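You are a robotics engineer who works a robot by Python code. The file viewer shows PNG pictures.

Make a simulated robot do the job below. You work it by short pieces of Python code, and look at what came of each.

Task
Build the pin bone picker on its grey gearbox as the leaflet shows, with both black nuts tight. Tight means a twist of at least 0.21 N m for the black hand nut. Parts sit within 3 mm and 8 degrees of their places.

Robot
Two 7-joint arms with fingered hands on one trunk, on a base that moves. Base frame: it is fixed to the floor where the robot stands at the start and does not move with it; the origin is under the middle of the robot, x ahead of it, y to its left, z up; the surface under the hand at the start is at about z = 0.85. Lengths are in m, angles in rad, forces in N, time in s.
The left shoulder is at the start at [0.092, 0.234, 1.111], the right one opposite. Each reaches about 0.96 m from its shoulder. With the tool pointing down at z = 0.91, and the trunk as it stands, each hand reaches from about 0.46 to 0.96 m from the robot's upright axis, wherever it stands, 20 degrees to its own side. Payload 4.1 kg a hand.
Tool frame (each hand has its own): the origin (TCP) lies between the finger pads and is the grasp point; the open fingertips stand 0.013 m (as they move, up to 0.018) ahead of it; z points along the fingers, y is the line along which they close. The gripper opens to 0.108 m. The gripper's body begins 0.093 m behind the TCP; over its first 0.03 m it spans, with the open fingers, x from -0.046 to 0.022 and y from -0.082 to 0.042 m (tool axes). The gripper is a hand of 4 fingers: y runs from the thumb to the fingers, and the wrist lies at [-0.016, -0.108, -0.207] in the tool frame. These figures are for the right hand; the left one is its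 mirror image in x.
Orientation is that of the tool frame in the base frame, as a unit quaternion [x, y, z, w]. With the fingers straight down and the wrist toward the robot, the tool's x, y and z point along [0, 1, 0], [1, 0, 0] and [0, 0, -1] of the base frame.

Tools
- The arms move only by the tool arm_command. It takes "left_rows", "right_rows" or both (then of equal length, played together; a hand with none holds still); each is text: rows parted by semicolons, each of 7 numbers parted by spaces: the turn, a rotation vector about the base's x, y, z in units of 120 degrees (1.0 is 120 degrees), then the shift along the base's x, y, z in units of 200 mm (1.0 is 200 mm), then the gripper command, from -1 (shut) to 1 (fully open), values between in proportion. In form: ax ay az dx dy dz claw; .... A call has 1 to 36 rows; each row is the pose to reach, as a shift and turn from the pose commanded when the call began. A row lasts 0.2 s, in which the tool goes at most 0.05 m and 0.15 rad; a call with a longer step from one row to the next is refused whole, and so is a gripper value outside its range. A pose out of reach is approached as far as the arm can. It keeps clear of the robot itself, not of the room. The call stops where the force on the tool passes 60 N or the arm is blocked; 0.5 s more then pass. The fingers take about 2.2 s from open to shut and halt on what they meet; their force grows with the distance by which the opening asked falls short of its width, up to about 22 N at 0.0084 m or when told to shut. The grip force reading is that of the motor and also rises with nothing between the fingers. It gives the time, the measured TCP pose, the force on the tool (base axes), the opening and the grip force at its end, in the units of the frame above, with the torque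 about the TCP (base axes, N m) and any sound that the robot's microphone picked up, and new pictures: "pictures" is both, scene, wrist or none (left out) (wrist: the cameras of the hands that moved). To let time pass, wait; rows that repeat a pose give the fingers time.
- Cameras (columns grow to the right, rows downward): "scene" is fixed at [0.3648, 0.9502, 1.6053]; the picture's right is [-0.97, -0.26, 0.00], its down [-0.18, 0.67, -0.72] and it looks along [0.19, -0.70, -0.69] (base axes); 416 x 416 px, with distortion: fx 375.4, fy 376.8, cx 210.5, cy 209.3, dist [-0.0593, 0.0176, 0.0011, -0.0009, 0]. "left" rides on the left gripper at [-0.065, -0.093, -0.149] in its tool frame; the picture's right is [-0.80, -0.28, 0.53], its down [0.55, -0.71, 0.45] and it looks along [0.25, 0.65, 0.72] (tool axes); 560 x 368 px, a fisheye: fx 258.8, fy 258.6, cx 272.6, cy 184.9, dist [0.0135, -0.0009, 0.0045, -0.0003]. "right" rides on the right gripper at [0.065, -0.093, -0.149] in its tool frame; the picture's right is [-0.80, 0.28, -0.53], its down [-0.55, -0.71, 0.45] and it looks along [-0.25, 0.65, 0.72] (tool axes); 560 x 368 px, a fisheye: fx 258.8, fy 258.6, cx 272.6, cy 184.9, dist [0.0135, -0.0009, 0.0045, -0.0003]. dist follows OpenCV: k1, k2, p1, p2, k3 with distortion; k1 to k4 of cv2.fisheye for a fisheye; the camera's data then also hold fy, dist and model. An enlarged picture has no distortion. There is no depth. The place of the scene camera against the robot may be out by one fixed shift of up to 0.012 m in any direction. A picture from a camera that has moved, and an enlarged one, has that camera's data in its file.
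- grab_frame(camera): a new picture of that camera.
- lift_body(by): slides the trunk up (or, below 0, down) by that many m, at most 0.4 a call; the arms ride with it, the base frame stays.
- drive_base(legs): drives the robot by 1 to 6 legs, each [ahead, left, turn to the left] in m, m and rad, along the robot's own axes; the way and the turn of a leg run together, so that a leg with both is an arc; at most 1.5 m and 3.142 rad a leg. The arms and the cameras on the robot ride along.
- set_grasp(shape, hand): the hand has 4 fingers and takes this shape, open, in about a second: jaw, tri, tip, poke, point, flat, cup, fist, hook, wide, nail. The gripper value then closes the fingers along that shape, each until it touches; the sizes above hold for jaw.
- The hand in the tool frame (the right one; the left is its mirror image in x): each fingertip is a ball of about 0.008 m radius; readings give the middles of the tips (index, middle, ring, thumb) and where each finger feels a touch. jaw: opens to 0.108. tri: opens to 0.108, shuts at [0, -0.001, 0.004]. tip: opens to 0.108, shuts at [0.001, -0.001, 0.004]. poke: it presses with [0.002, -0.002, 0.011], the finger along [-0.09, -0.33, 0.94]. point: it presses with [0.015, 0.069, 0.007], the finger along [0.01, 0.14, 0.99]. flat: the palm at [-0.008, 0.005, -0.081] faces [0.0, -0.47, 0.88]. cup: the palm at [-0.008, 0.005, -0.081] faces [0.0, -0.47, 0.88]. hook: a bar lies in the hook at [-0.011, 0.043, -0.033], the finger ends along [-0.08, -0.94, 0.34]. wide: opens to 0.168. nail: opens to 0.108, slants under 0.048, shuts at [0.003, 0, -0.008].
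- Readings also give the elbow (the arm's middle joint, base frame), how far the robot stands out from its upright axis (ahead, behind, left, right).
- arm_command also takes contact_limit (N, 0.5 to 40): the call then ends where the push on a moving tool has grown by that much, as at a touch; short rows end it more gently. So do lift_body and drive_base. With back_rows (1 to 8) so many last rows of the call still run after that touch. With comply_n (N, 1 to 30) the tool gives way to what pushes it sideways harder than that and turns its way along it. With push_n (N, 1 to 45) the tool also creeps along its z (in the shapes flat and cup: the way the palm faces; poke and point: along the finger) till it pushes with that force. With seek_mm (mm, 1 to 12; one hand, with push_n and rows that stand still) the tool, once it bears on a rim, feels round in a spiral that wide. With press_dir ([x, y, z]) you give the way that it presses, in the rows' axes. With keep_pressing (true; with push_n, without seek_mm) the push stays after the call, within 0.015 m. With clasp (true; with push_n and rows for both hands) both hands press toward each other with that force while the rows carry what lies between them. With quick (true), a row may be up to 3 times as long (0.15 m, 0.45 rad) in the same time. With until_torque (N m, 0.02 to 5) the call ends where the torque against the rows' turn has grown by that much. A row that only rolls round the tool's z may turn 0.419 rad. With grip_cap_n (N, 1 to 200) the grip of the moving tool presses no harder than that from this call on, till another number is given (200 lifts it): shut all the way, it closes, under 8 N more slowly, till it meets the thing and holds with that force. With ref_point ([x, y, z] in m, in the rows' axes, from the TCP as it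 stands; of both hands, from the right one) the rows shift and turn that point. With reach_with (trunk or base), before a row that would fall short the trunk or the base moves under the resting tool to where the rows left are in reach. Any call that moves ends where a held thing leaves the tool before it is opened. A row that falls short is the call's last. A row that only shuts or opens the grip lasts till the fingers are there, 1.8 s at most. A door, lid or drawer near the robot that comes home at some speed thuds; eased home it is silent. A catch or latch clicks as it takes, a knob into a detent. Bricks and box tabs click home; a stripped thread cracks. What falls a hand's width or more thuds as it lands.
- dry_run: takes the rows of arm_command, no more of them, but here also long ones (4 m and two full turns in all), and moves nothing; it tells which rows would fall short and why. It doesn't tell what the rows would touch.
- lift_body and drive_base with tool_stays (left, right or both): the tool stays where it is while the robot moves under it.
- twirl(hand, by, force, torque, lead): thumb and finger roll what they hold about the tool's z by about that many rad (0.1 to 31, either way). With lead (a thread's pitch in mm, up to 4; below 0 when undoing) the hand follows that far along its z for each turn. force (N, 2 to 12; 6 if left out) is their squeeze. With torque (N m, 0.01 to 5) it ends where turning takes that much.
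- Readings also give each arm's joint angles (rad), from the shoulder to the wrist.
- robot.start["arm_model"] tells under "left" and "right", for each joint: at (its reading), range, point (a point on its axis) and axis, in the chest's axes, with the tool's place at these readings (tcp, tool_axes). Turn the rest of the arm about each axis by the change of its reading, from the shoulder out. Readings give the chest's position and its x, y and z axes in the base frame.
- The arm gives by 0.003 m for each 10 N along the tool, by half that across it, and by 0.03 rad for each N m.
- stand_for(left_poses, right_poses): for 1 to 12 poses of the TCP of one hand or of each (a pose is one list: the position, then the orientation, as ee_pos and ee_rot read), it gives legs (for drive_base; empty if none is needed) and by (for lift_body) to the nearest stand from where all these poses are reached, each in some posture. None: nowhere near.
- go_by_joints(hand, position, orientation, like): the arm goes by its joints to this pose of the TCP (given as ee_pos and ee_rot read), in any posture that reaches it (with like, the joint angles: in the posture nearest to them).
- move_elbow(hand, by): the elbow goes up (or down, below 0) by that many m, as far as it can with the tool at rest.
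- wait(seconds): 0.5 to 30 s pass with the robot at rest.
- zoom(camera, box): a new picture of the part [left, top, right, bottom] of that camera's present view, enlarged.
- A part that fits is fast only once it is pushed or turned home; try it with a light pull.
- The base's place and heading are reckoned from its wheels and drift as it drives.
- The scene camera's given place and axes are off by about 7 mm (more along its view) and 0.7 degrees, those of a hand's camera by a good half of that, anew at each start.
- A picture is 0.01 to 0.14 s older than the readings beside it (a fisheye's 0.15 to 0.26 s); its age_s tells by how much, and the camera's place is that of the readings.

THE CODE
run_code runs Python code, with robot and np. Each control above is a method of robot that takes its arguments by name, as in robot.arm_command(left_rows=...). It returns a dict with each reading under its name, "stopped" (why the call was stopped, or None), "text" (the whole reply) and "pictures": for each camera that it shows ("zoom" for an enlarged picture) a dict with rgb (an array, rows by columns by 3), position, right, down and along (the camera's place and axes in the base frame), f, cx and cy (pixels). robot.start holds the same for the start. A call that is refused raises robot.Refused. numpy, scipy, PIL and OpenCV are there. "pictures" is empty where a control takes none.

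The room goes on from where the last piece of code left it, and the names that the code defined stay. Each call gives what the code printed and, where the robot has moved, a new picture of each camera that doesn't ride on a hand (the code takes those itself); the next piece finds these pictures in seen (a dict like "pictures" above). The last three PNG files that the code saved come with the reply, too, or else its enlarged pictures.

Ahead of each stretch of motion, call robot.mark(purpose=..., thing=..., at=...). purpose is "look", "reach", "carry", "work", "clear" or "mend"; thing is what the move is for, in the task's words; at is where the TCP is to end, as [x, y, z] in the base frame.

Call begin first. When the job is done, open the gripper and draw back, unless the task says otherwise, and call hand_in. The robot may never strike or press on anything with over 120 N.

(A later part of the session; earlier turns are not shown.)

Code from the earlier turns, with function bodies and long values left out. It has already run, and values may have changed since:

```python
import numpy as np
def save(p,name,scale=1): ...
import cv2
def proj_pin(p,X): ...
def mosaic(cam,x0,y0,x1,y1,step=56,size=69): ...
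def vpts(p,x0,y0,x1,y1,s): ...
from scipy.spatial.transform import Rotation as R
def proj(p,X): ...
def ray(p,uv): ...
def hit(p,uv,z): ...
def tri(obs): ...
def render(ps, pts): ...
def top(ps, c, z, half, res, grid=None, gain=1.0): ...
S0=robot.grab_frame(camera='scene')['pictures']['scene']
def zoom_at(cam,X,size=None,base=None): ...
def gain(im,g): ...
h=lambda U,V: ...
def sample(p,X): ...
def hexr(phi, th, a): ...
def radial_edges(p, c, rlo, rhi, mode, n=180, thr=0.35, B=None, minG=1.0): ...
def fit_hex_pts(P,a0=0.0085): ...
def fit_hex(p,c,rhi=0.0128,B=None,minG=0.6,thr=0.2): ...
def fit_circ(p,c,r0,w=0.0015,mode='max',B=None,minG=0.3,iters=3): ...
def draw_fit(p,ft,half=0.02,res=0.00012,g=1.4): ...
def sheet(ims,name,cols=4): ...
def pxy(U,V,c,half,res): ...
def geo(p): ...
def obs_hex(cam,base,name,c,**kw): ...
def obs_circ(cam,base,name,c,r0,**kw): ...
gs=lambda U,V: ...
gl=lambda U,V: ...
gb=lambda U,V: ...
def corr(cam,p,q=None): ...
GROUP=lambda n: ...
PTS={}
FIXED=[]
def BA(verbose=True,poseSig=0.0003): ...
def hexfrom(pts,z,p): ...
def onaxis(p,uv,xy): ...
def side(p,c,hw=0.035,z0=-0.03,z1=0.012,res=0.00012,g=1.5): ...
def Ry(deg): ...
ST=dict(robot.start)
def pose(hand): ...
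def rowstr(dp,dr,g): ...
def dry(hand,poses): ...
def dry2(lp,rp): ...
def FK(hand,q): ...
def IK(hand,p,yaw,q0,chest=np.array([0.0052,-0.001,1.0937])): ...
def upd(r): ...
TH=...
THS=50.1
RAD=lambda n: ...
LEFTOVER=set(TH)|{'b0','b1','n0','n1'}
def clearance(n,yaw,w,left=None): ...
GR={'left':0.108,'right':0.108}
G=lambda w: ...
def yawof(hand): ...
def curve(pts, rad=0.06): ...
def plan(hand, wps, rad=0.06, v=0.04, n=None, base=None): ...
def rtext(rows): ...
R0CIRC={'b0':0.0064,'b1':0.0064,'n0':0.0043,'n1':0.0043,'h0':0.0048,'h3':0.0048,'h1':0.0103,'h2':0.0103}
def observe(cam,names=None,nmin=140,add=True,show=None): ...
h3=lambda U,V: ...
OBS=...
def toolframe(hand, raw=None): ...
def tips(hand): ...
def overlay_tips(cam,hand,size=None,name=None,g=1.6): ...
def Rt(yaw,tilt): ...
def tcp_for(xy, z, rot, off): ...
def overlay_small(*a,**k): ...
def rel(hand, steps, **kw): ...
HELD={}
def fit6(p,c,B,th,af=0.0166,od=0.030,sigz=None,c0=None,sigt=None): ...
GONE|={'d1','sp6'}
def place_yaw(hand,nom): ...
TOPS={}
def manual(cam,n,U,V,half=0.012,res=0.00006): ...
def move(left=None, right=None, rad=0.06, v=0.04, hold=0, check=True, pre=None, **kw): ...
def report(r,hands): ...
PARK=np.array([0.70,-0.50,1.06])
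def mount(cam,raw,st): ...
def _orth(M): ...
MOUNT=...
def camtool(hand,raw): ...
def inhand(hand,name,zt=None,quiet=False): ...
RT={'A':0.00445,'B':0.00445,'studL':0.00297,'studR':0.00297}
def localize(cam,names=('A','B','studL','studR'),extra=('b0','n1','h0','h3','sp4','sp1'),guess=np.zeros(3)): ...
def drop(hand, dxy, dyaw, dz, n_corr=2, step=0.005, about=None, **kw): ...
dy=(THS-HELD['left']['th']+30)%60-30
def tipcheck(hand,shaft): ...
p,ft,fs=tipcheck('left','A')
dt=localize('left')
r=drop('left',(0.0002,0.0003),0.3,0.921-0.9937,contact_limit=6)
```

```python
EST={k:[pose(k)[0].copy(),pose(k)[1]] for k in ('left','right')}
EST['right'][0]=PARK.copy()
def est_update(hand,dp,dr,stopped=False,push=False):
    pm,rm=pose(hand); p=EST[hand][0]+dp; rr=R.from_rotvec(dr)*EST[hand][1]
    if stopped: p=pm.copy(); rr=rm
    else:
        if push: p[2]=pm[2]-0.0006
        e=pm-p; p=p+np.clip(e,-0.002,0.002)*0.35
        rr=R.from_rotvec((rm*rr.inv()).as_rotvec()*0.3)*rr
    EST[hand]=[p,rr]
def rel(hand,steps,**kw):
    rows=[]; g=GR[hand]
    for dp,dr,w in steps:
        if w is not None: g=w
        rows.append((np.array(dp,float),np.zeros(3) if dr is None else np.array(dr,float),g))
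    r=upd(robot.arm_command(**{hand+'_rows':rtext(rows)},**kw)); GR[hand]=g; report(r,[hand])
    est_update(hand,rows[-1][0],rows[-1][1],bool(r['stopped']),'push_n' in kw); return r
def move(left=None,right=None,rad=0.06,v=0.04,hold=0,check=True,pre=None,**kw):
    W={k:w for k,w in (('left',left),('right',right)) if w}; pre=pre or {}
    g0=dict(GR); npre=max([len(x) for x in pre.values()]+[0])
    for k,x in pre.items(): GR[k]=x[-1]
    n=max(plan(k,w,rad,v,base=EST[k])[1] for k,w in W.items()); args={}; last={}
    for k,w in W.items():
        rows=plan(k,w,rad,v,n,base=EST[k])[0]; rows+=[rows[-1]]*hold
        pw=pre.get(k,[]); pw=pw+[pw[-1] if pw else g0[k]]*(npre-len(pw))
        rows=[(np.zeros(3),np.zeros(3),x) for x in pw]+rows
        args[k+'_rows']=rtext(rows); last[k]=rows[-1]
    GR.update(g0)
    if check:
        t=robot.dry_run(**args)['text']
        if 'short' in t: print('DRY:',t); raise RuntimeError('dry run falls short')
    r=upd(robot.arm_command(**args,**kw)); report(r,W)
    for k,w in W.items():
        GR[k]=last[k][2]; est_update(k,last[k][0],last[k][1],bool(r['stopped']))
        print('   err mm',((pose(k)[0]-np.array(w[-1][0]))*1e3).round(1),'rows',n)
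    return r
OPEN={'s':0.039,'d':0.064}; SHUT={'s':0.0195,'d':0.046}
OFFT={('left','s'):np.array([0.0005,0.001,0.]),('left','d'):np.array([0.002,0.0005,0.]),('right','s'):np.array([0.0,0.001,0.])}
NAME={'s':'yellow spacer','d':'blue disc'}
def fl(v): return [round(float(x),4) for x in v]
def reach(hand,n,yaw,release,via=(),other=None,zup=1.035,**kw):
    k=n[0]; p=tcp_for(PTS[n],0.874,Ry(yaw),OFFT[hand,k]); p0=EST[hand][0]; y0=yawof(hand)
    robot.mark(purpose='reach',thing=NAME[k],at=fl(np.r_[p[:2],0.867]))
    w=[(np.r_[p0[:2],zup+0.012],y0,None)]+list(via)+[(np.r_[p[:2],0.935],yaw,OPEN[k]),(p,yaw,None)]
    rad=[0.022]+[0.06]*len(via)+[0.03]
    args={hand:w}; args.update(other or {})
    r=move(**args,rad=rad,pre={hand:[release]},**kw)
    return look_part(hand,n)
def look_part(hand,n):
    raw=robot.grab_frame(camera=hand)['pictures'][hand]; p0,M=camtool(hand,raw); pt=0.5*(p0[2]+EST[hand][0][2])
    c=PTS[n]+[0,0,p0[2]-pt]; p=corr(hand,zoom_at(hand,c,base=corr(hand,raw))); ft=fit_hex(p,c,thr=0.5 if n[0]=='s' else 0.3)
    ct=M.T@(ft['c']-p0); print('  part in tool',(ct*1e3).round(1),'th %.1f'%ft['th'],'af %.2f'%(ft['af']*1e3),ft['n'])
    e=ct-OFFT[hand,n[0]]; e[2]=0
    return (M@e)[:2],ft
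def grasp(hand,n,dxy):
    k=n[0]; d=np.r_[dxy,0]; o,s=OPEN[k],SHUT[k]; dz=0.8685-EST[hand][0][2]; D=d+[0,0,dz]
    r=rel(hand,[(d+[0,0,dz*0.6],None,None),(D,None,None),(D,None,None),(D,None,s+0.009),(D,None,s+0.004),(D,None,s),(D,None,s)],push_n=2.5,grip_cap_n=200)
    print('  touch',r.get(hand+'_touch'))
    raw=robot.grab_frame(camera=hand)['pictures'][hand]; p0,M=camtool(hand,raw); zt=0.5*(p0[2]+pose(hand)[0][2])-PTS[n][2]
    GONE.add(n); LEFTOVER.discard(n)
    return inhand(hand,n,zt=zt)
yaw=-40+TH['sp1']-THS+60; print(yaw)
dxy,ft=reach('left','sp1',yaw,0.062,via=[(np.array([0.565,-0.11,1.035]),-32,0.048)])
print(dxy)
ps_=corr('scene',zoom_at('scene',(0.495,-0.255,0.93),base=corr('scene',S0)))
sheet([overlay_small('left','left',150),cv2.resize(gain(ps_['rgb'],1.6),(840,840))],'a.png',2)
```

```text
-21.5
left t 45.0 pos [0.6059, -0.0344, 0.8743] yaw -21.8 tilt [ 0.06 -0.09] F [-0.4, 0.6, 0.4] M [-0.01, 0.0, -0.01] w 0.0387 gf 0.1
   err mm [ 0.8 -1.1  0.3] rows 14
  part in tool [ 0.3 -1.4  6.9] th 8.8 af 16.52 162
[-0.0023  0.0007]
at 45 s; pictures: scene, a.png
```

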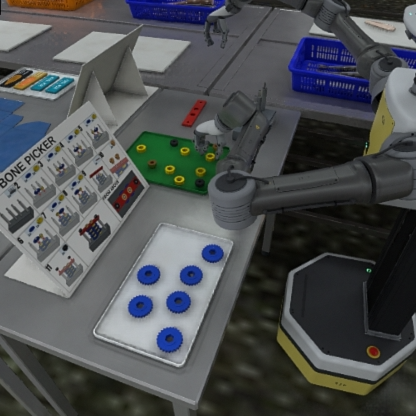

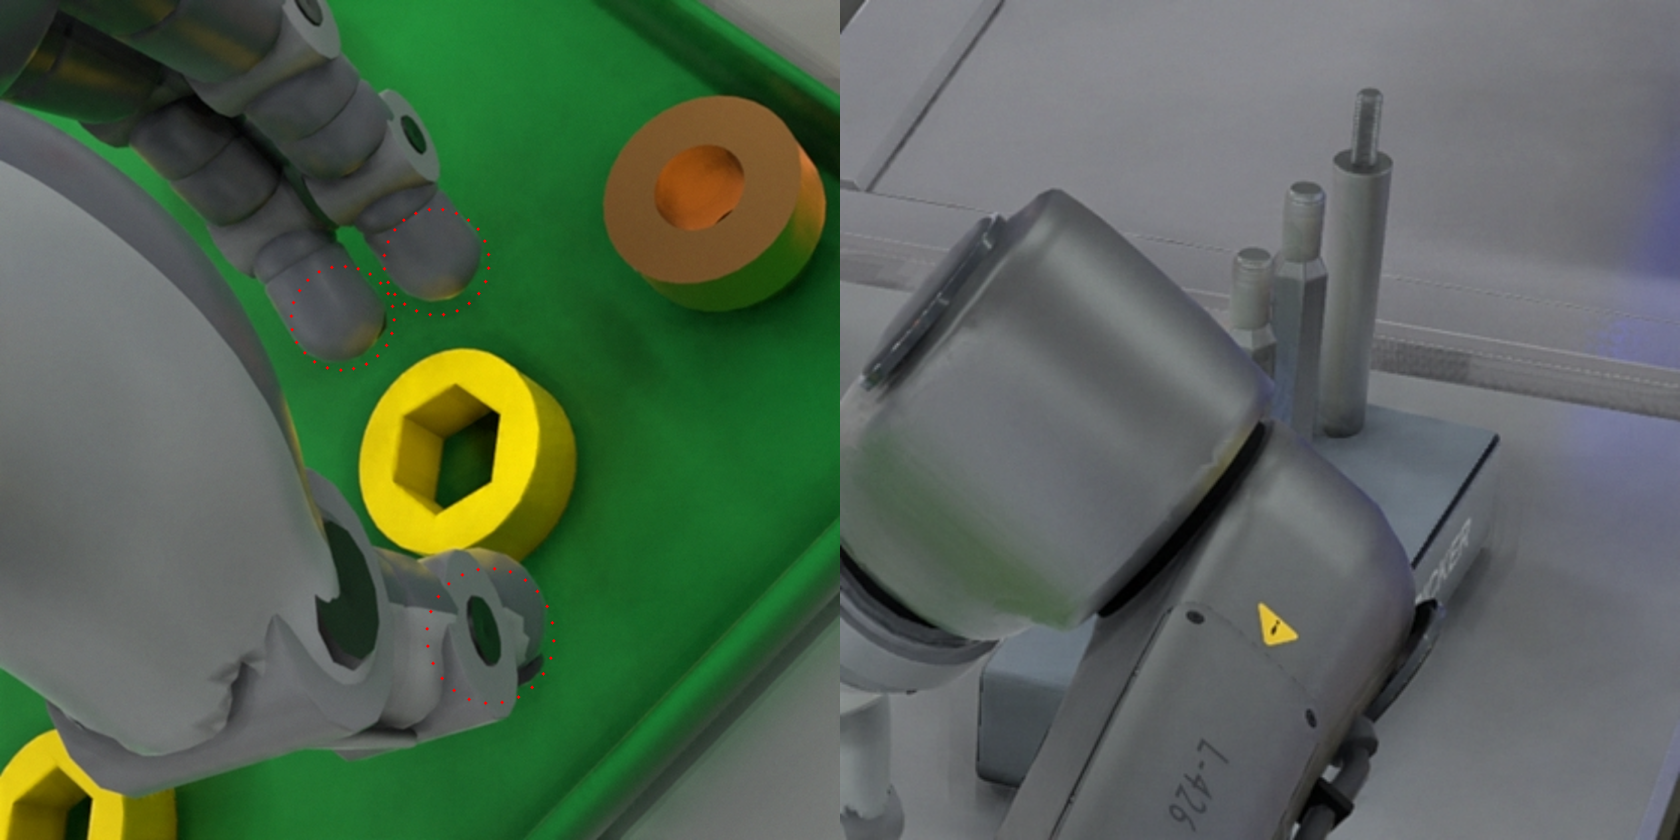

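```python
def held_ok(hand):
    k=HELD[hand]['name'][0]; w=ST[hand+'_width']; t=ST.get(hand+'_touch')
    ok=(0.021<w<0.028 if k=='s' else 0.047<w<0.054) and HELD[hand]['n']>110 and np.linalg.norm(HELD[hand]['c'][:2])<0.006
    if not ok: raise RuntimeError('grasp doubtful')
def carry(hand,shaft,nom,via=(),other=None,zh=1.03,lift=0.06):
    held_ok(hand); yaw=place_yaw(hand,nom); p=tcp_for(PTS[shaft],zh,Ry(yaw),HELD[hand]['c']); p0=EST[hand][0]
    robot.mark(purpose='carry',thing=NAME[HELD[hand]['name'][0]],at=fl(np.r_[p[:2],seat(LAYER)]))
    args={hand:[(p0+[0,0,lift],yawof(hand),None)]+list(via)+[(p,yaw,None)]}; args.update(other or {})
    r=move(**args,rad=[0.035]+[0.05]*len(via))
    return aim(hand,shaft)
AFT={'left':0.01664,'right':0.01664}
def aim(hand,shaft):
    p,ft=inhand(hand,HELD[hand]['name']); Hh=HELD[hand]
    z1=Hh['c'][2]+0.149*(AFT[hand]/ft['af']-1); z2=Hh['c6'][2]-0.0008; z=np.median([z1,z2,Hh['c'][2]+0.0005])
    hole=hit(p,ft['uv'],ft['c'][2]-(z-Hh['c'][2])); Hh['c']=Hh['M'].T@(hole-Hh['p0'])
    dt=localize(hand); sh=(PTS[shaft]+dt-hole); dy=(THS-0.5*(ft['th']+Hh['ang6']+Hh['yaw'])+15)%30-15
    print('  z est',np.round([z1*1e3,z2*1e3,z*1e3],2),'shift',(sh*1e3).round(2),'dyaw %.1f'%dy)
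    return sh,dy
ZG0=0.8912
def seat(k): return max(0.9205,ZG0+0.012*k+0.002)
LAYER=2
p,ft=grasp('left','sp1',(-0.0015,0.0005))
sh,dy=carry('left','A',-40,via=[(np.array([0.565,-0.11,1.035]),-32,None)])
save(robot.grab_frame(camera='left')['pictures']['left'],'a.png',2)
```

```text
left t 47.9 pos [0.6056, -0.0338, 0.8664] yaw -21.9 tilt [ 0.13 -0.19] F [0.6, -0.3, 2.8] M [-0.01, -0.04, 0.02] w 0.0249 gf 15.3
  touch [[-0.0072, 0.0149, 0.0042], [0.0083, 0.0155, 0.0036], None, [-0.0003, -0.0133, 0.0036]]
 inhand sp1 plane [ 0.76  2.61 -0.44] ang 32.4 af 16.42 159 | free [1.03 3.04 0.08] tilt [ 0.5 -0.2] ang 33.4 219 bias -0.04
left t 51.4 pos [0.4936, -0.2282, 1.0293] yaw -42.0 tilt [ 0.2  -0.16] F [0.3, -1.1, -0.6] M [-0.01, -0.04, 0.04] w 0.0252 gf 15.3
   err mm [-1.1  0.4 -0.7] rows 11
 inhand sp1 plane [ 2.55  1.18 -0.45] ang 33.2 af 18.78 73 | free [ 0.72  1.57 -0.9 ] tilt [ 2.3 -5.1] ang 36.5 159 bias 0.06
  localize [-0.26 -1.23  0.53] [('B', np.float64(0.15)), ('studL', np.float64(0.21)), ('b0', np.float64(0.3)), ('n1', np.float64(0.54)), ('h3', np.float64(0.6)), ('sp4', np.float64(0.66))]
  z est [-17.45  -1.7   -1.7 ] shift [  1.89  -2.36 -32.75] dyaw -2.8
at 51 s; pictures: scene, a.png
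```

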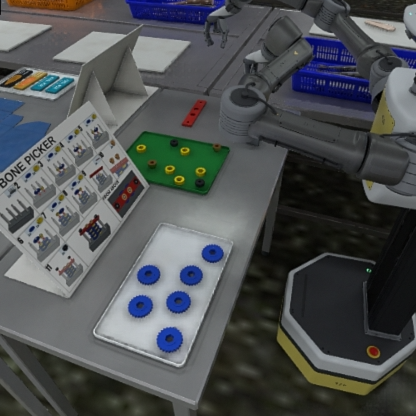

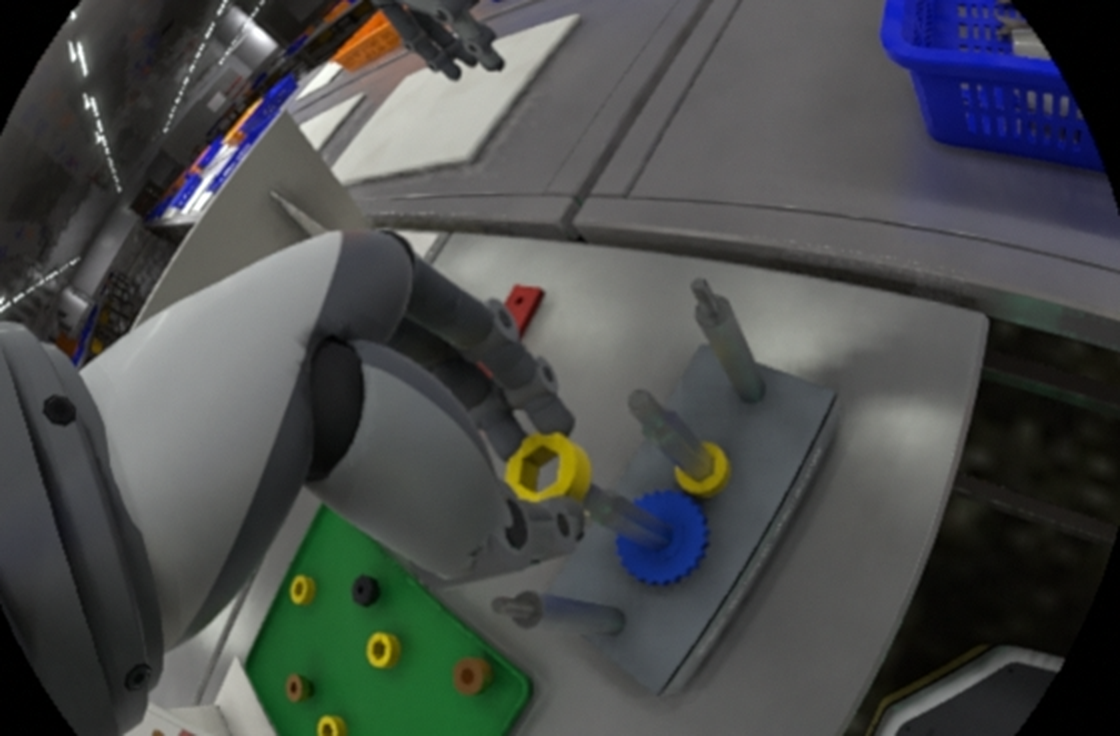

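```python
raw=robot.grab_frame(camera='left')['pictures']['left']; p0,M=camtool('left',raw); c=p0+M@np.array([0.00076,0.0026,-0.00044])
p=corr('left',zoom_at('left',c,base=corr('left',raw)))
ims=[cv2.resize(gain(p['rgb'],1.5),(700,700))]
for thr in (0.2,0.35):
    ft=fit_hex(p,c,rhi=0.0115,thr=thr); print(ft,M.T@(ft['c']-p0)*1e3); f6=fit6(p,ft['c'],np.eye(3),ft['th']); print(f6,M.T@(f6['c']-p0)*1e3)
ims.append(draw_fit(p,ft,0.021,0.00006,1.5))
sheet(ims,'a.png',2)
```

```text
{'c': array([ 0.4956, -0.2309,  1.0302]), 'th': np.float64(50.78512745899077), 'af': np.float64(0.016566713408697982), 'n': 154, 'uv': array([284.699 , 265.9829])} [ 0.7265  2.3157 -0.4419]
{'c': array([ 0.4956, -0.2309,  1.0301]), 'B': array([[ 0.9999,  0.    ,  0.0104],
       [ 0.    ,  1.    , -0.0054],
       [-0.0104,  0.0054,  0.9999]]), 'th': np.float64(50.8982889949594), 'n': 236, 'bias': np.float64(0.0172523712044265)} [ 0.7132  2.2939 -0.3815]
{'c': array([ 0.4956, -0.2309,  1.0302]), 'th': np.float64(50.781454332853684), 'af': np.float64(0.016557104063189297), 'n': 153, 'uv': array([284.7153, 266.0037])} [ 0.7253  2.3118 -0.442 ]
{'c': array([ 0.4956, -0.2309,  1.0301]), 'B': array([[ 0.9999,  0.    ,  0.0111],
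       [ 0.    ,  1.    , -0.0051],
       [-0.0111,  0.0051,  0.9999]]), 'th': np.float64(50.942225022169914), 'n': 232, 'bias': np.float64(0.013749033376569266)} [ 0.7408  2.3229 -0.3333]
at 51 s; pictures: a.png
```

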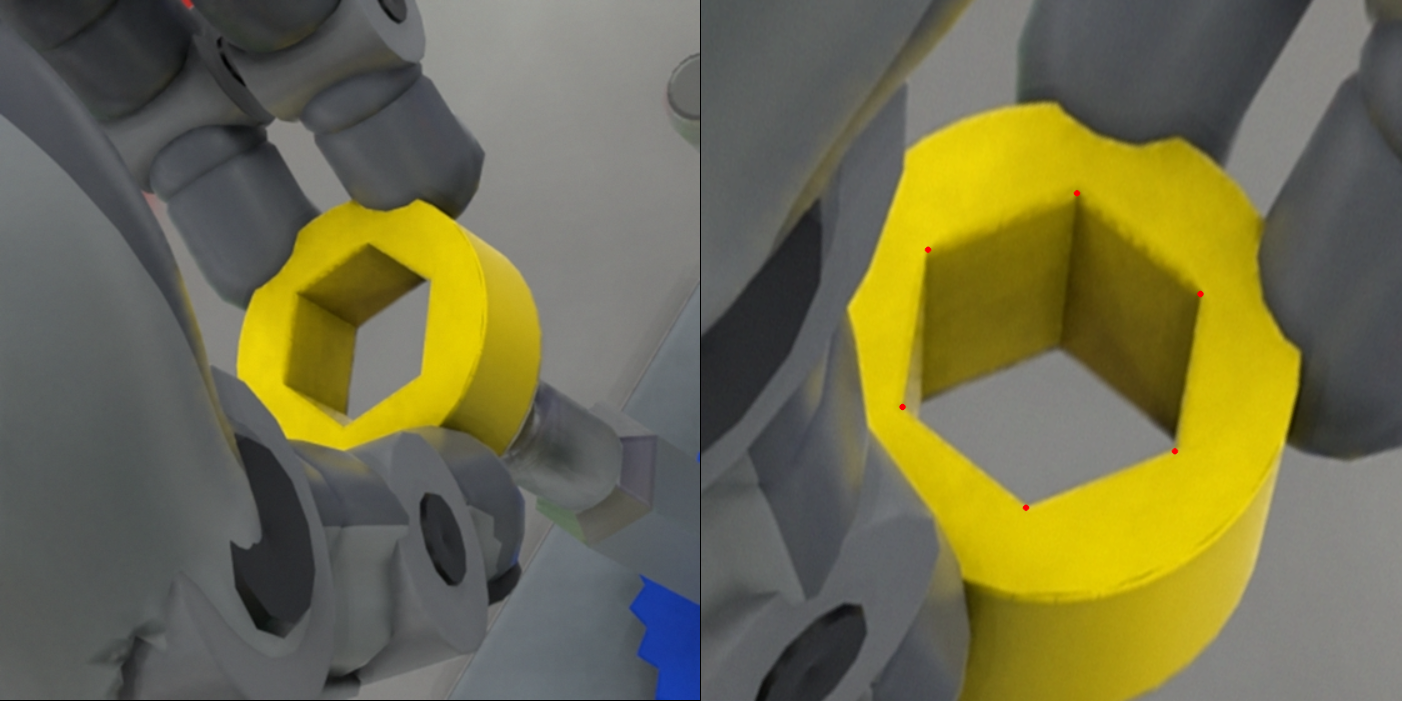

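```python
def fit_hex_best(p,c):
    best=None
    for rhi,thr in ((0.0115,0.25),(0.0128,0.45),(0.0108,0.3),(0.0125,0.25)):
        try: ft=fit_hex(p,c,rhi=rhi,thr=thr)
        except Exception: ft=None
        if ft is None: continue
        sc_=ft['n']-(100 if abs(ft['af']-0.0166)>0.0006 else 0)
        if best is None or sc_>best[0]: best=(sc_,ft)
        if sc_>=150: break
    return best[1]
def inhand(hand,name,zt=None):
    raw=robot.grab_frame(camera=hand)['pictures'][hand]; p0,M=camtool(hand,raw); yaw=np.degrees(np.arctan2(M[1,1],M[0,1]))
    ct0=np.array([0.001,0.0015,zt]) if zt is not None else HELD[hand]['c']
    c=p0+M@ct0
    p=corr(hand,zoom_at(hand,c,base=corr(hand,raw)))
    ft=fit_hex_best(p,c); f6=fit6(p,ft['c'],np.eye(3),ft['th'])
    ct=M.T@(ft['c']-p0); c6=M.T@(f6['c']-p0); n6=f6['B'][:,2]
    print(' inhand',name,'plane',(ct*1e3).round(2),'ang %.1f'%((ft['th']-yaw)%60),'af %.2f'%(ft['af']*1e3),ft['n'],'| free',(c6*1e3).round(2),'tilt',np.degrees(n6[:2]).round(1),'ang %.1f'%((f6['th']-yaw)%60),f6['n'],'bias %.2f'%f6['bias'])
    HELD[hand]=dict(name=name,c=ct,ang=(ft['th']-yaw)%60,c6=c6,n6=M.T@n6,ang6=(f6['th']-yaw)%60,world=ft['c'],world6=f6['c'],th=ft['th'],th6=f6['th'],n=ft['n'],nn=f6['n'],p0=p0,M=M,yaw=yaw,af=ft['af'],tilt=np.degrees(np.hypot(*n6[:2])))
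    return p,ft
def aim(hand,shaft):
    p,ft=inhand(hand,HELD[hand]['name']); Hh=HELD[hand]
    z1=Hh['c'][2]+0.149*(AFT[Hh['name'][0]]/ft['af']-1); z2=Hh['c6'][2]-(0.0008 if Hh['name'][0]=='d' else 0); z=np.median([z1,z2,Hh['c'][2]+0.0003])
    hole=hit(p,ft['uv'],ft['c'][2]-(z-Hh['c'][2])); Hh['c']=Hh['M'].T@(hole-Hh['p0'])
    dt=localize(hand); sh=(PTS[shaft]+dt-hole); dy=(THS-0.5*(ft['th']+Hh['th6'])+30)%60-30
    print('  z est',np.round([z1*1e3,z2*1e3,z*1e3],2),'shift',(sh*1e3).round(2),'dyaw %.1f'%dy)
    return sh,dy
AFT={'d':0.01664,'s':0.01658}; SHUT['s']=0.021
def slide(hand,sh,dy):
    Hh=HELD[hand]
    if Hh['n']<120 or abs(Hh['af']-0.0166)>0.0005 or np.linalg.norm(sh[:2])>0.006 or abs(dy)>8 or Hh['tilt']>4: raise RuntimeError('aim doubtful')
    zt=max(0.9205,ZG0+0.012*LAYER+Hh['c'][2]+0.0015)
    r=drop(hand,sh[:2],dy,zt-EST[hand][0][2],contact_limit=6); print('  target z %.4f'%zt,r.get(hand+'_touch')); return r
HELD['left']['c']=np.array([0.00076,0.0024,-0.00044])
sh,dy=aim('left','A'); r=slide('left',sh,dy)
sheet([overlay_small('left','left',170)],'a.png',2)
```

```text
inhand sp1 plane [ 0.73  2.32 -0.44] ang 32.8 af 16.56 161 | free [ 0.58  2.1  -0.68] tilt [ 0.9 -0.3] ang 32.8 219 bias 0.02
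  localize [-0.25 -1.23  0.53] [('B', np.float64(0.15)), ('studL', np.float64(0.2)), ('b0', np.float64(0.3)), ('n1', np.float64(0.54)), ('h3', np.float64(0.59)), ('sp4', np.float64(0.66))]
  z est [-0.26 -0.68 -0.26] shift [  1.14  -0.13 -31.32] dyaw -0.8
left t 56.3 pos [0.4956, -0.2283, 0.9214] yaw -42.9 tilt [-0.01 -0.26] F [-4.6, 1.4, 1.6] M [0.02, 0.05, 0.02] w 0.0255 gf 15.0
  target z 0.9205 [[-0.0072, 0.0133, 0.0029], [0.0068, 0.0154, 0.0025], None, [0.001, -0.013, 0.0022]]
at 56 s; pictures: scene, a.png
```

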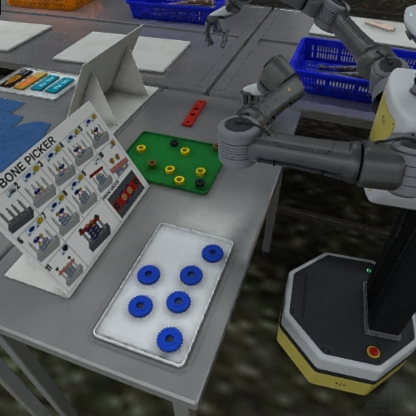

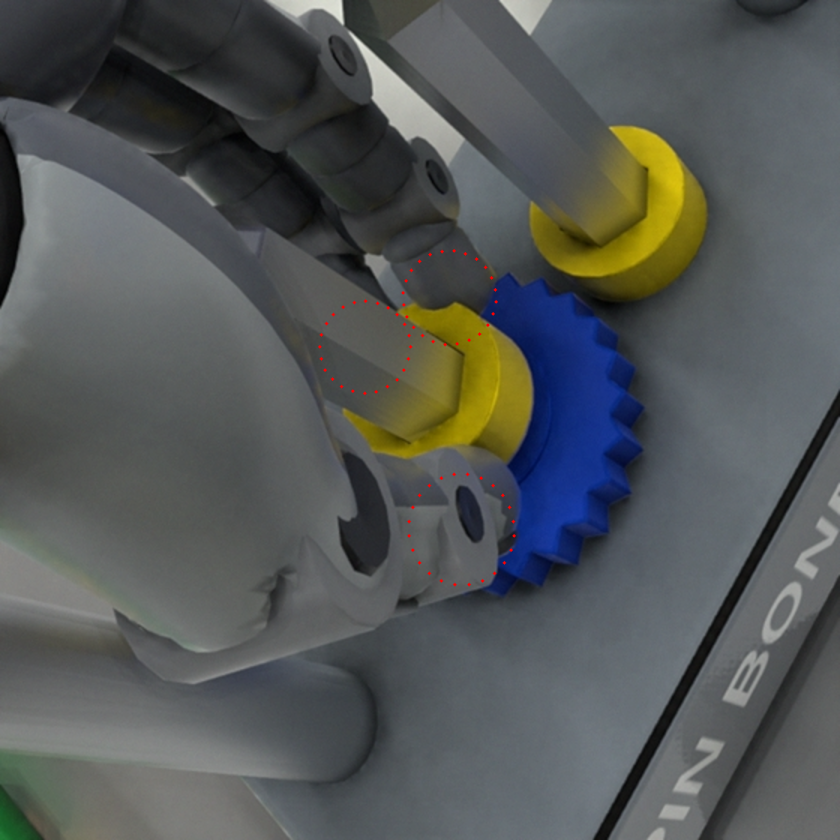

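```python
def look_part(hand,n):
    raw=robot.grab_frame(camera=hand)['pictures'][hand]; p0,M=camtool(hand,raw); pt=0.5*(p0[2]+EST[hand][0][2])
    c=PTS[n]+[0,0,p0[2]-pt]; p=corr(hand,zoom_at(hand,c,base=corr(hand,raw))); ft=fit_hex_best(p,c)
    z1=0.155*(AFT[n[0]]/ft['af']-1); cc=hit(p,ft['uv'],c[2]-np.clip(z1*0.5,-0.001,0.001))
    ct=M.T@(cc-p0); print('  part in tool',(ct*1e3).round(1),'th %.1f'%ft['th'],'af %.2f'%(ft['af']*1e3),ft['n'])
    e=ct-OFFT[hand,n[0]]; e[2]=0
    if ft['n']<120 or np.linalg.norm(e)>0.005: raise RuntimeError('part not where expected')
    return (M@e)[:2],ft
yaw=-40+TH['d2']-THS+60; print(yaw,clearance('d2',yaw,0.064))
dxy,ft=reach('left','d2',yaw,0.038,via=[(np.array([0.55,-0.06,1.04]),-32,0.05)])
ps_=corr('scene',zoom_at('scene',(0.495,-0.255,0.93),base=corr('scene',S0)))
sheet([overlay_small('left','left',150),cv2.resize(gain(ps_['rgb'],1.6),(840,840))],'a.png',2)
```

```text
-1.2000000000000028 (11, 'd1')
left t 63.5 pos [0.5327, 0.4353, 0.8733] yaw -1.3 tilt [ 0.16 -0.  ] F [-0.6, 0.3, -0.1] M [-0.03, -0.03, 0.0] w 0.0635 gf 0.0
   err mm [ 0.  -1.  -0.7] rows 24
  part in tool [2.5 0.5 6.7] th 28.7 af 16.61 179
at 64 s; pictures: scene, a.png
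```

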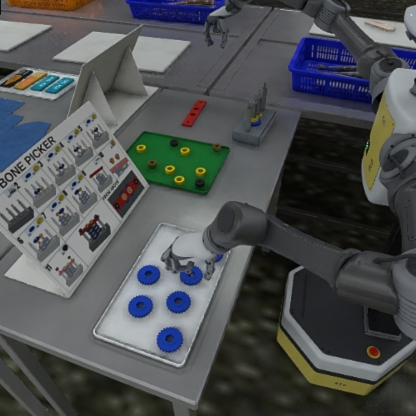

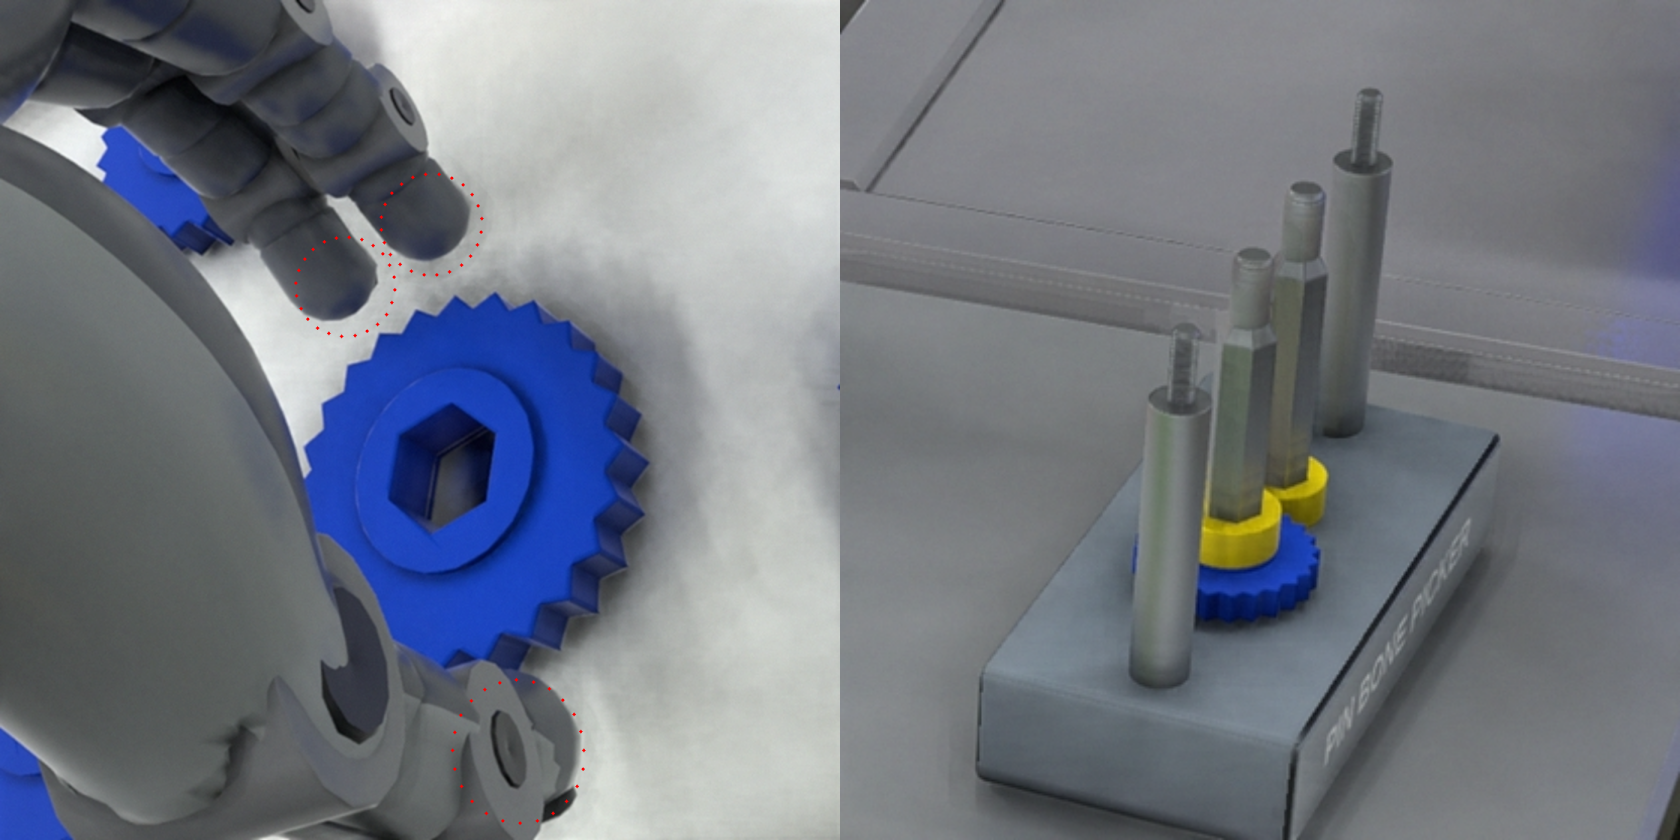

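```python
p,ft=grasp('left','d2',dxy)
sh,dy=carry('left','B',-40,via=[(np.array([0.55,-0.06,1.04]),-32,None),(np.array([0.505,-0.21,1.038]),-39,None)])
save(robot.grab_frame(camera='left')['pictures']['left'],'a.png',2)
```

```text
left t 65.6 pos [0.5332, 0.435, 0.8661] yaw -1.3 tilt [ 0.16 -0.  ] F [0.9, -1.0, 2.5] M [0.01, 0.09, 0.01] w 0.0503 gf 10.2
  touch [[-0.0086, 0.0272, 0.0035], [0.0094, 0.0293, 0.0036], None, [0.0017, -0.0279, 0.004]]
 inhand d2 plane [ 3.43  1.3  -1.18] ang 31.3 af 16.55 178 | free [ 3.95  2.   -0.12] tilt [ 0.6 -0.1] ang 31.5 332 bias -0.07
left t 70.5 pos [0.4829, -0.2747, 1.0278] yaw -41.3 tilt [-0.05  0.1 ] F [0.7, 1.0, -0.4] M [-0.02, -0.02, -0.02] w 0.0485 gf 7.8
   err mm [-3.1  1.  -2.2] rows 22
 inhand d2 plane [ 3.21  0.84 -1.18] ang 30.8 af 16.45 179 | free [4.22 2.18 0.88] tilt [ 0.2 -0.7] ang 31.1 324 bias -0.07
  localize [-1.48 -1.12 -0.18] [('studL', np.float64(0.06)), ('b0', np.float64(0.45))]
  z est [0.56 0.08 0.08] shift [  1.59  -0.8  -30.14] dyaw 0.4
at 71 s; pictures: scene, a.png
```

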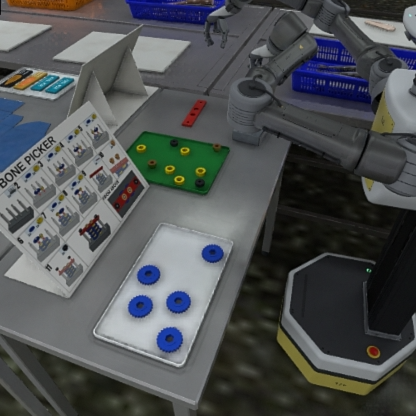

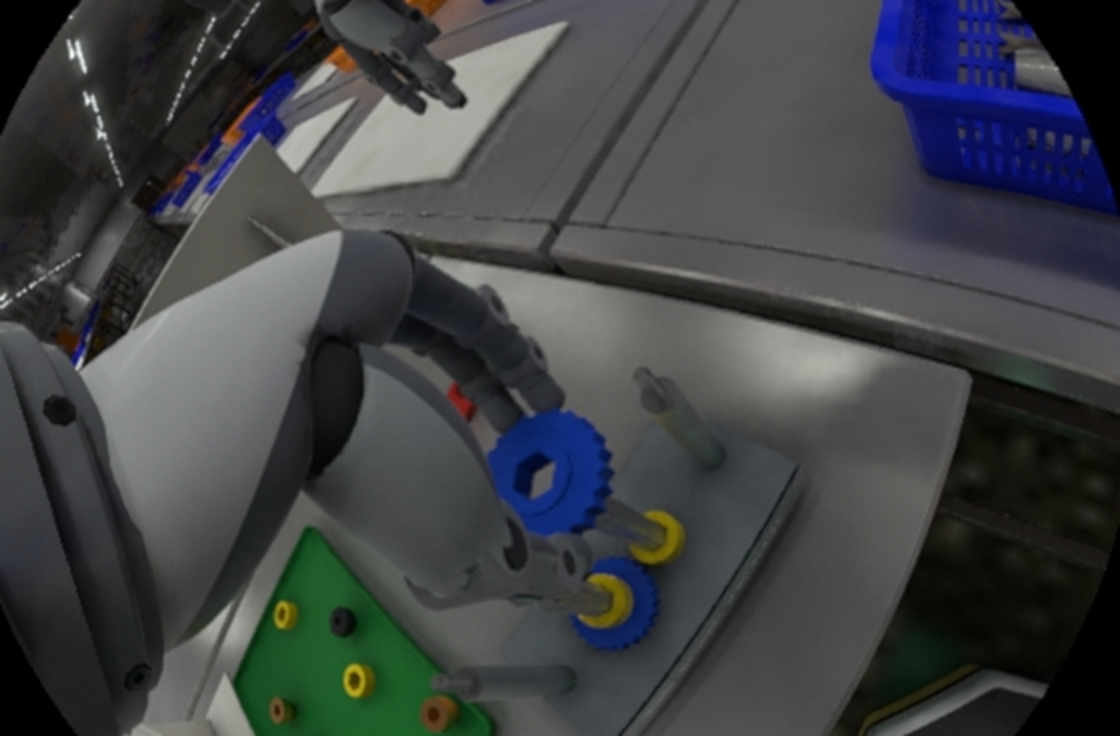

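```python
def hough_circ(p,c,r0,search=0.0035,res=0.00008):
    half=r0+search+0.0008; im=top(p,c[:2],c[2],half,res).astype(np.float32); im=cv2.GaussianBlur(im,(0,0),1.5); g=im.mean(2)
    gx=cv2.Sobel(g,cv2.CV_32F,1,0)/8; gy=cv2.Sobel(g,cv2.CV_32F,0,1)/8
    m=np.hypot(gx,gy); w=m/(m+0.25); a=np.arctan2(gy,gx); C=(w*np.cos(2*a)).astype(np.float32); S=(w*np.sin(2*a)).astype(np.float32)
    k=int(r0/res)+4; yy,xx=np.mgrid[-k:k+1,-k:k+1]; ring=np.exp(-0.5*((np.hypot(xx,yy)-r0/res)/1.0)**2); an=np.arctan2(yy,xx); ring/=ring.sum()
    sc_=cv2.filter2D(C,-1,(ring*np.cos(2*an)).astype(np.float32))+cv2.filter2D(S,-1,(ring*np.sin(2*an)).astype(np.float32))
    n=sc_.shape[0]; yy,xx=np.mgrid[:n,:n]; sc_[np.hypot(xx*res-half,yy*res-half)>search]=-1
    v,u=np.unravel_index(np.argmax(sc_),sc_.shape)
    return np.array([c[0]+half-v*res,c[1]+half-u*res,c[2]]),sc_[v,u]
def fit_top(p,c,r0,search=0.0035):
    c2,s=hough_circ(p,c,r0,search); ft=fit_circ(p,c2,r0,w=0.00035,minG=0.05,iters=2)
    if ft: ft['score']=s
    return ft
def localize(cam,names=('A','B','studL','studR'),extra=('b0','n1','h0','h3','sp4'),show=None):
    raw=robot.grab_frame(camera=cam)['pictures'][cam]; base=corr(cam,raw); ob=[]; H,W,_=raw['rgb'].shape; ims=[]
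    for n in list(names)+list(extra):
        if n in GONE: continue
        c=PTS[n]; u,v=proj(base,c)
        if not(10<u<W-10 and 10<v<H-10): continue
        p=corr(cam,zoom_at(cam,c,base=base))
        try:
            if n in TH: ft=fit_hex(p,c,thr=0.6); ok=ft['n']>150 and abs(ft['af']-0.0166)<0.0004
            else:
                r0=RT.get(n,R0CIRC.get(n)); ft=fit_top(p,c,r0); ok=ft['score']>0.4 and ft['n']>(110 if n in RT else 140) and abs(ft['d']-2*r0)<0.0004
        except Exception: ok=False
        if ok and np.linalg.norm(ft['c']-c)<0.004: ob.append((n,p['position'],ray(p,ft['uv']),ft)); ims.append(draw_fit(p,ft,0.012,0.00008,2))
    if not ob: print('  no features'); return None
    A=np.diag([0,0,(0.00015/0.0007)**2]); b=np.zeros(3)
    for n,c,d,_ in ob:
        w=(0.2/np.linalg.norm(PTS[n]-c))**2*(1 if n in RT else 0.25)
        Mx=(np.eye(3)-np.outer(d,d))*w; A=A+Mx; b=b+Mx@(c-PTS[n])
    dt=np.linalg.solve(A,b)
    print('  localize',(dt*1e3).round(2),[(n,float(round(1e3*np.linalg.norm(np.cross(PTS[n]+dt-c,d)),2)),float(round(f.get('score',0),2))) for n,c,d,f in ob])
    if show: sheet(ims,show,6)
    return dt
localize('left',show='a.png'); sh,dy=aim('left','B')
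```

```text
localize [-0.5  -0.43 -1.27] [('studL', 0.06, 0.5799999833106995), ('studR', 0.08, 0.6700000166893005), ('b0', 0.51, 0.8700000047683716), ('n1', 0.77, 0.8700000047683716)]
 inhand d2 plane [3.82 1.64 0.08] ang 30.8 af 16.60 180 | free [4.19 2.14 0.81] tilt [ 0.3 -0.6] ang 31.1 324 bias -0.08
  localize [-0.49 -0.43 -1.28] [('studL', 0.06, 0.5799999833106995), ('studR', 0.08, 0.6499999761581421), ('b0', 0.5, 0.8700000047683716), ('n1', 0.77, 0.8600000143051147)]
  z est [0.47 0.01 0.38] shift [  2.33  -0.1  -30.94] dyaw 0.4
at 71 s; pictures: a.png
```

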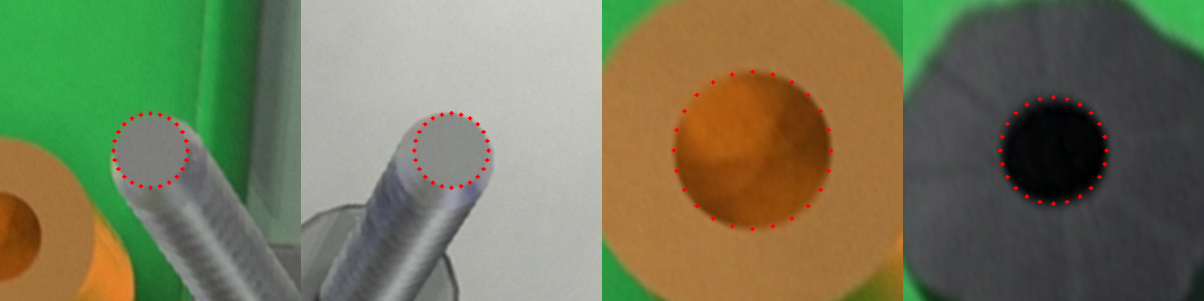

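```python
BIAS=np.array([-0.0005,0,0])
r=slide('left',sh+BIAS,dy)
sheet([overlay_small('left','left',170)],'a.png',2)
```

```text
STOPPED stopped in row 12 (left hand): the force on the tool changed by as much as was asked; the commanded pose now lies on the row's line, as far along as the tool got
   ["stopped in row 12 (left hand): the force on the tool changed by as much as was asked; the commanded pose now lies on the row's line, as far along as the tool got"]
left t 73.5 pos [0.4863, -0.2763, 0.9766] yaw -41.0 tilt [-0.15  0.06] F [-3.1, -1.4, -1.6] M [-0.02, -0.03, -0.01] w 0.0489 gf 10.7
  target z 0.9205 [[-0.0069, 0.025, 0.0036], [0.0089, 0.0282, 0.0042], None, [0.003, -0.0272, 0.0032]]
at 74 s; pictures: scene, a.png
```

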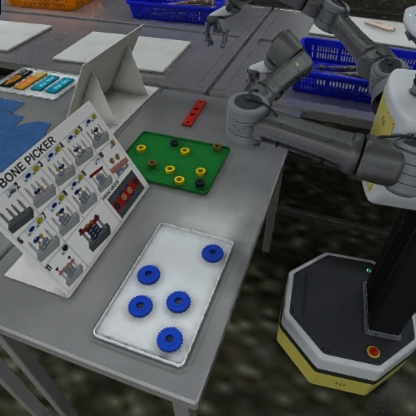

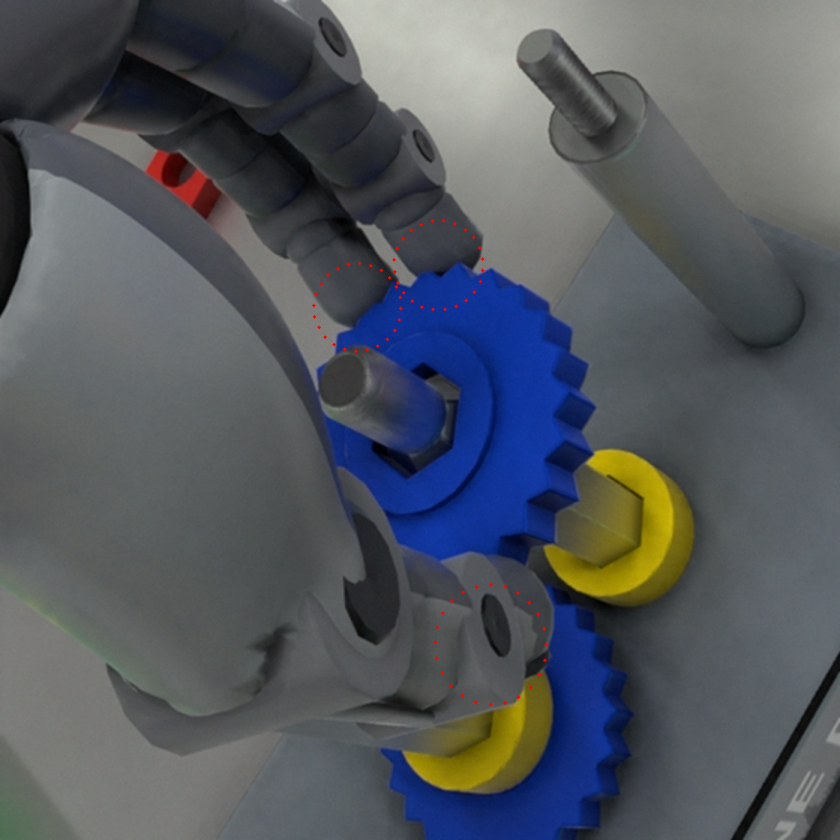

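```python
old=dict(HELD['left']); p,ft=inhand('left','d2'); dt=localize('left'); Hh=HELD['left']
print('shaft - nominal hole', (PTS['B']+dt-(Hh['p0']+Hh['M']@old['c']))*1e3, Hh['th'],Hh['th6'])
sheet([draw_fit(p,ft,0.025,0.00006,1.8)],'a.png',2)
```

```text
inhand d2 plane [4.34 0.88 0.38] ang 30.6 af 16.64 116 | free [4.08 0.44 0.07] tilt [2.9 3.2] ang 31.0 243 bias -0.08
  localize [ 0.27 -2.68  0.29] [('B', 0.19, 0.6399999856948853), ('studL', 0.15, 0.699999988079071), ('studR', 0.15, 0.8399999737739563), ('n1', 0.78, 0.8799999952316284)]
shaft - nominal hole [-1.7446  0.9646 21.3924] 49.69177573055542 50.091487854666774
at 74 s; pictures: a.png
```

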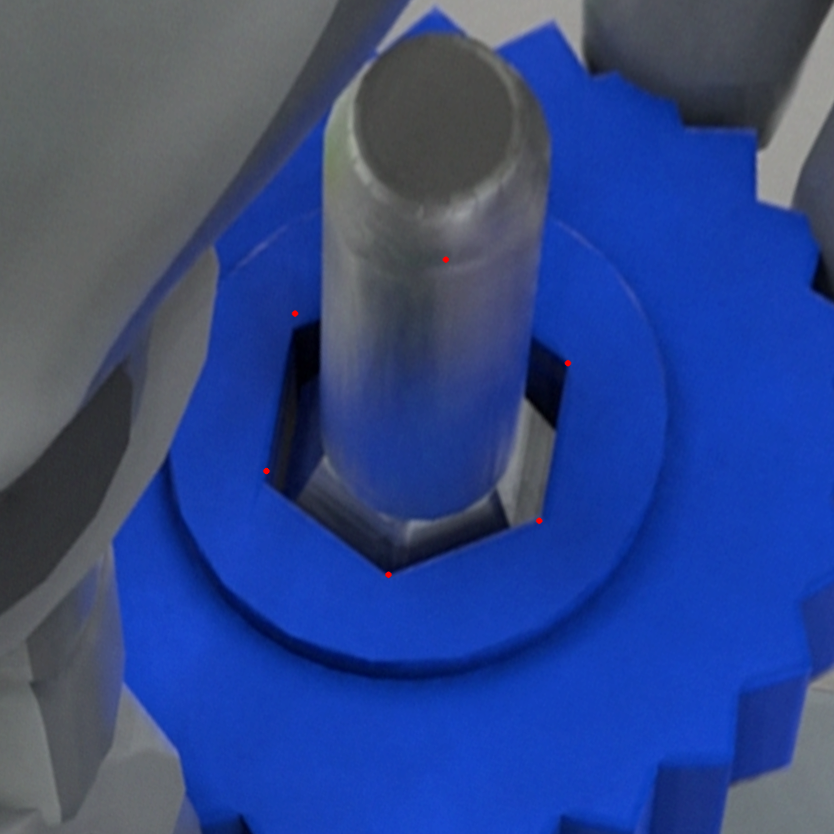

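```python
dz=0.9205-0.9768; st=[([-0.0009,0.0005,0],None,None),([-0.0017,0.001,-0.001],None,None)]+[([-0.0017,0.001,z],None,None) for z in list(np.arange(-0.004,-0.013,-0.003))+list(np.linspace(-0.015,dz,10))]
r=rel('left',st,contact_limit=7); print(r.get('left_touch'))
sheet([overlay_small('left','left',170)],'a.png',2)
```

```text
left t 77.0 pos [0.4851, -0.2773, 0.9211] yaw -41.0 tilt [-0.1  -0.05] F [-2.9, -0.9, 0.3] M [0.02, -0.01, 0.01] w 0.05 gf 10.6
[[-0.0073, 0.0255, 0.0037], [0.0095, 0.0281, 0.0034], None, [0.0027, -0.0274, 0.0031]]
at 77 s; pictures: scene, a.png
```

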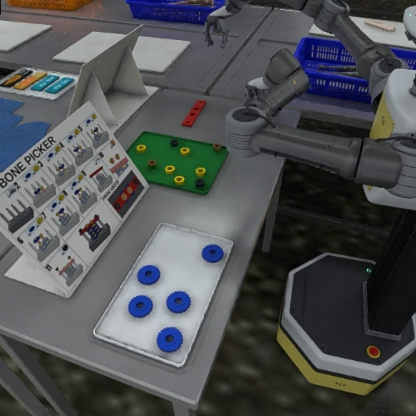

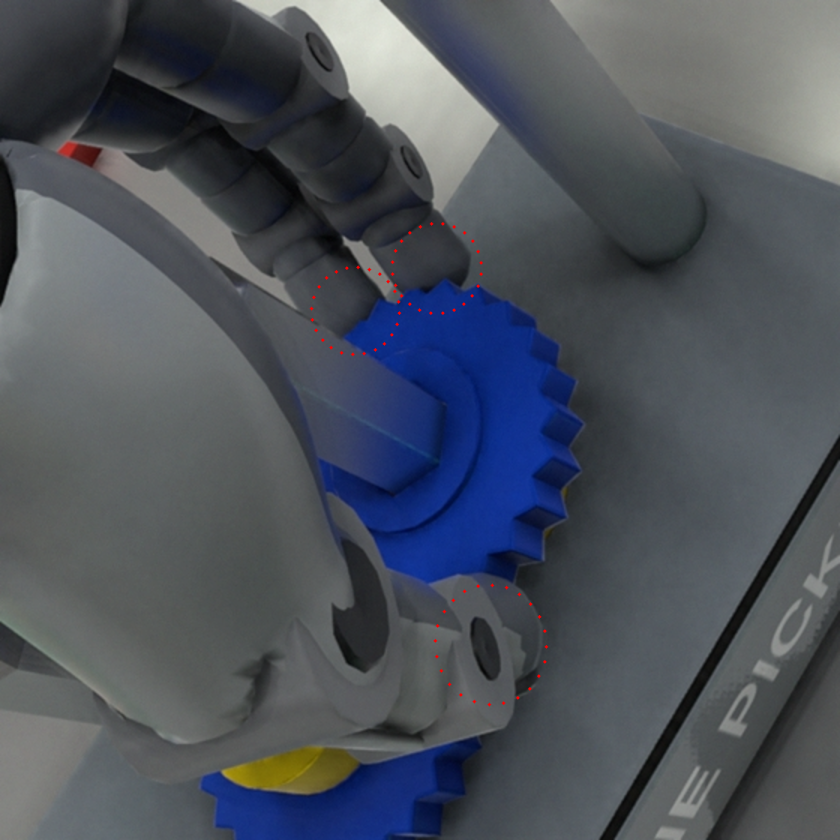

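```python
OFFT['left','d']=np.array([0.0014,0.0005,0.])
LAYER=3
yaw=-40+TH['sp0']-THS+60; print(yaw,clearance('sp0',yaw,0.039))
dxy,ft=reach('left','sp0',yaw,0.062,via=[(np.array([0.56,-0.12,1.035]),-30,0.048)])
p,ft=grasp('left','sp0',dxy*0.6)
sh,dy=carry('left','B',-40,via=[(np.array([0.56,-0.12,1.035]),-30,None)])
save(robot.grab_frame(camera='left')['pictures']['left'],'a.png',2)
```

```text
-11.900000000000006 (10, 'rim')
left t 81.7 pos [0.6182, 0.0476, 0.8765] yaw -11.8 tilt [-0.16  0.02] F [-0.1, 0.0, -0.2] M [0.0, 0.0, 0.0] w 0.0397 gf 0.0
   err mm [ 3.  -2.   2.5] rows 16
  part in tool [ 1.6 -2.   8.7] th 18.1 af 16.59 175
left t 84.4 pos [0.616, 0.0475, 0.866] yaw -11.8 tilt [0. 0.] F [0.6, -0.1, 2.2] M [0.0, -0.06, 0.04] w 0.0262 gf 15.0
  touch [[-0.0059, 0.0142, 0.0032], [0.0081, 0.0159, 0.0029], None, [0.0004, -0.0132, 0.0017]]
 inhand sp0 plane [ 1.97  1.9  -0.77] ang 34.0 af 16.61 172 | free [ 2.28  2.34 -0.09] tilt [ 0.  -0.1] ang 34.1 251 bias -0.05
left t 88.3 pos [0.4891, -0.2717, 1.034] yaw -43.7 tilt [-0.11 -0.04] F [0.7, -0.2, -1.0] M [0.0, -0.01, 0.01] w 0.0254 gf 13.2
   err mm [2.6 2.4 4. ] rows 13
 inhand sp0 plane [ 1.47  1.27 -0.77] ang 32.8 af 16.46 163 | free [1.96 1.94 0.32] tilt [ 1.  -0.4] ang 32.8 219 bias -0.04
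  localize [-1.89 -1.23  0.1 ] [('A', 0.28, 0.6000000238418579), ('B', 0.24, 0.5099999904632568), ('studL', 0.23, 0.5799999833106995), ('studR', 0.06, 0.6499999761581421), ('n1', 0.63, 0.8899999856948853), ('sp4', 0.5, 0.0)]
  z est [0.31 0.32 0.31] shift [ -2.32  -0.74 -34.21] dyaw 0.9
at 88 s; pictures: scene, a.png
```

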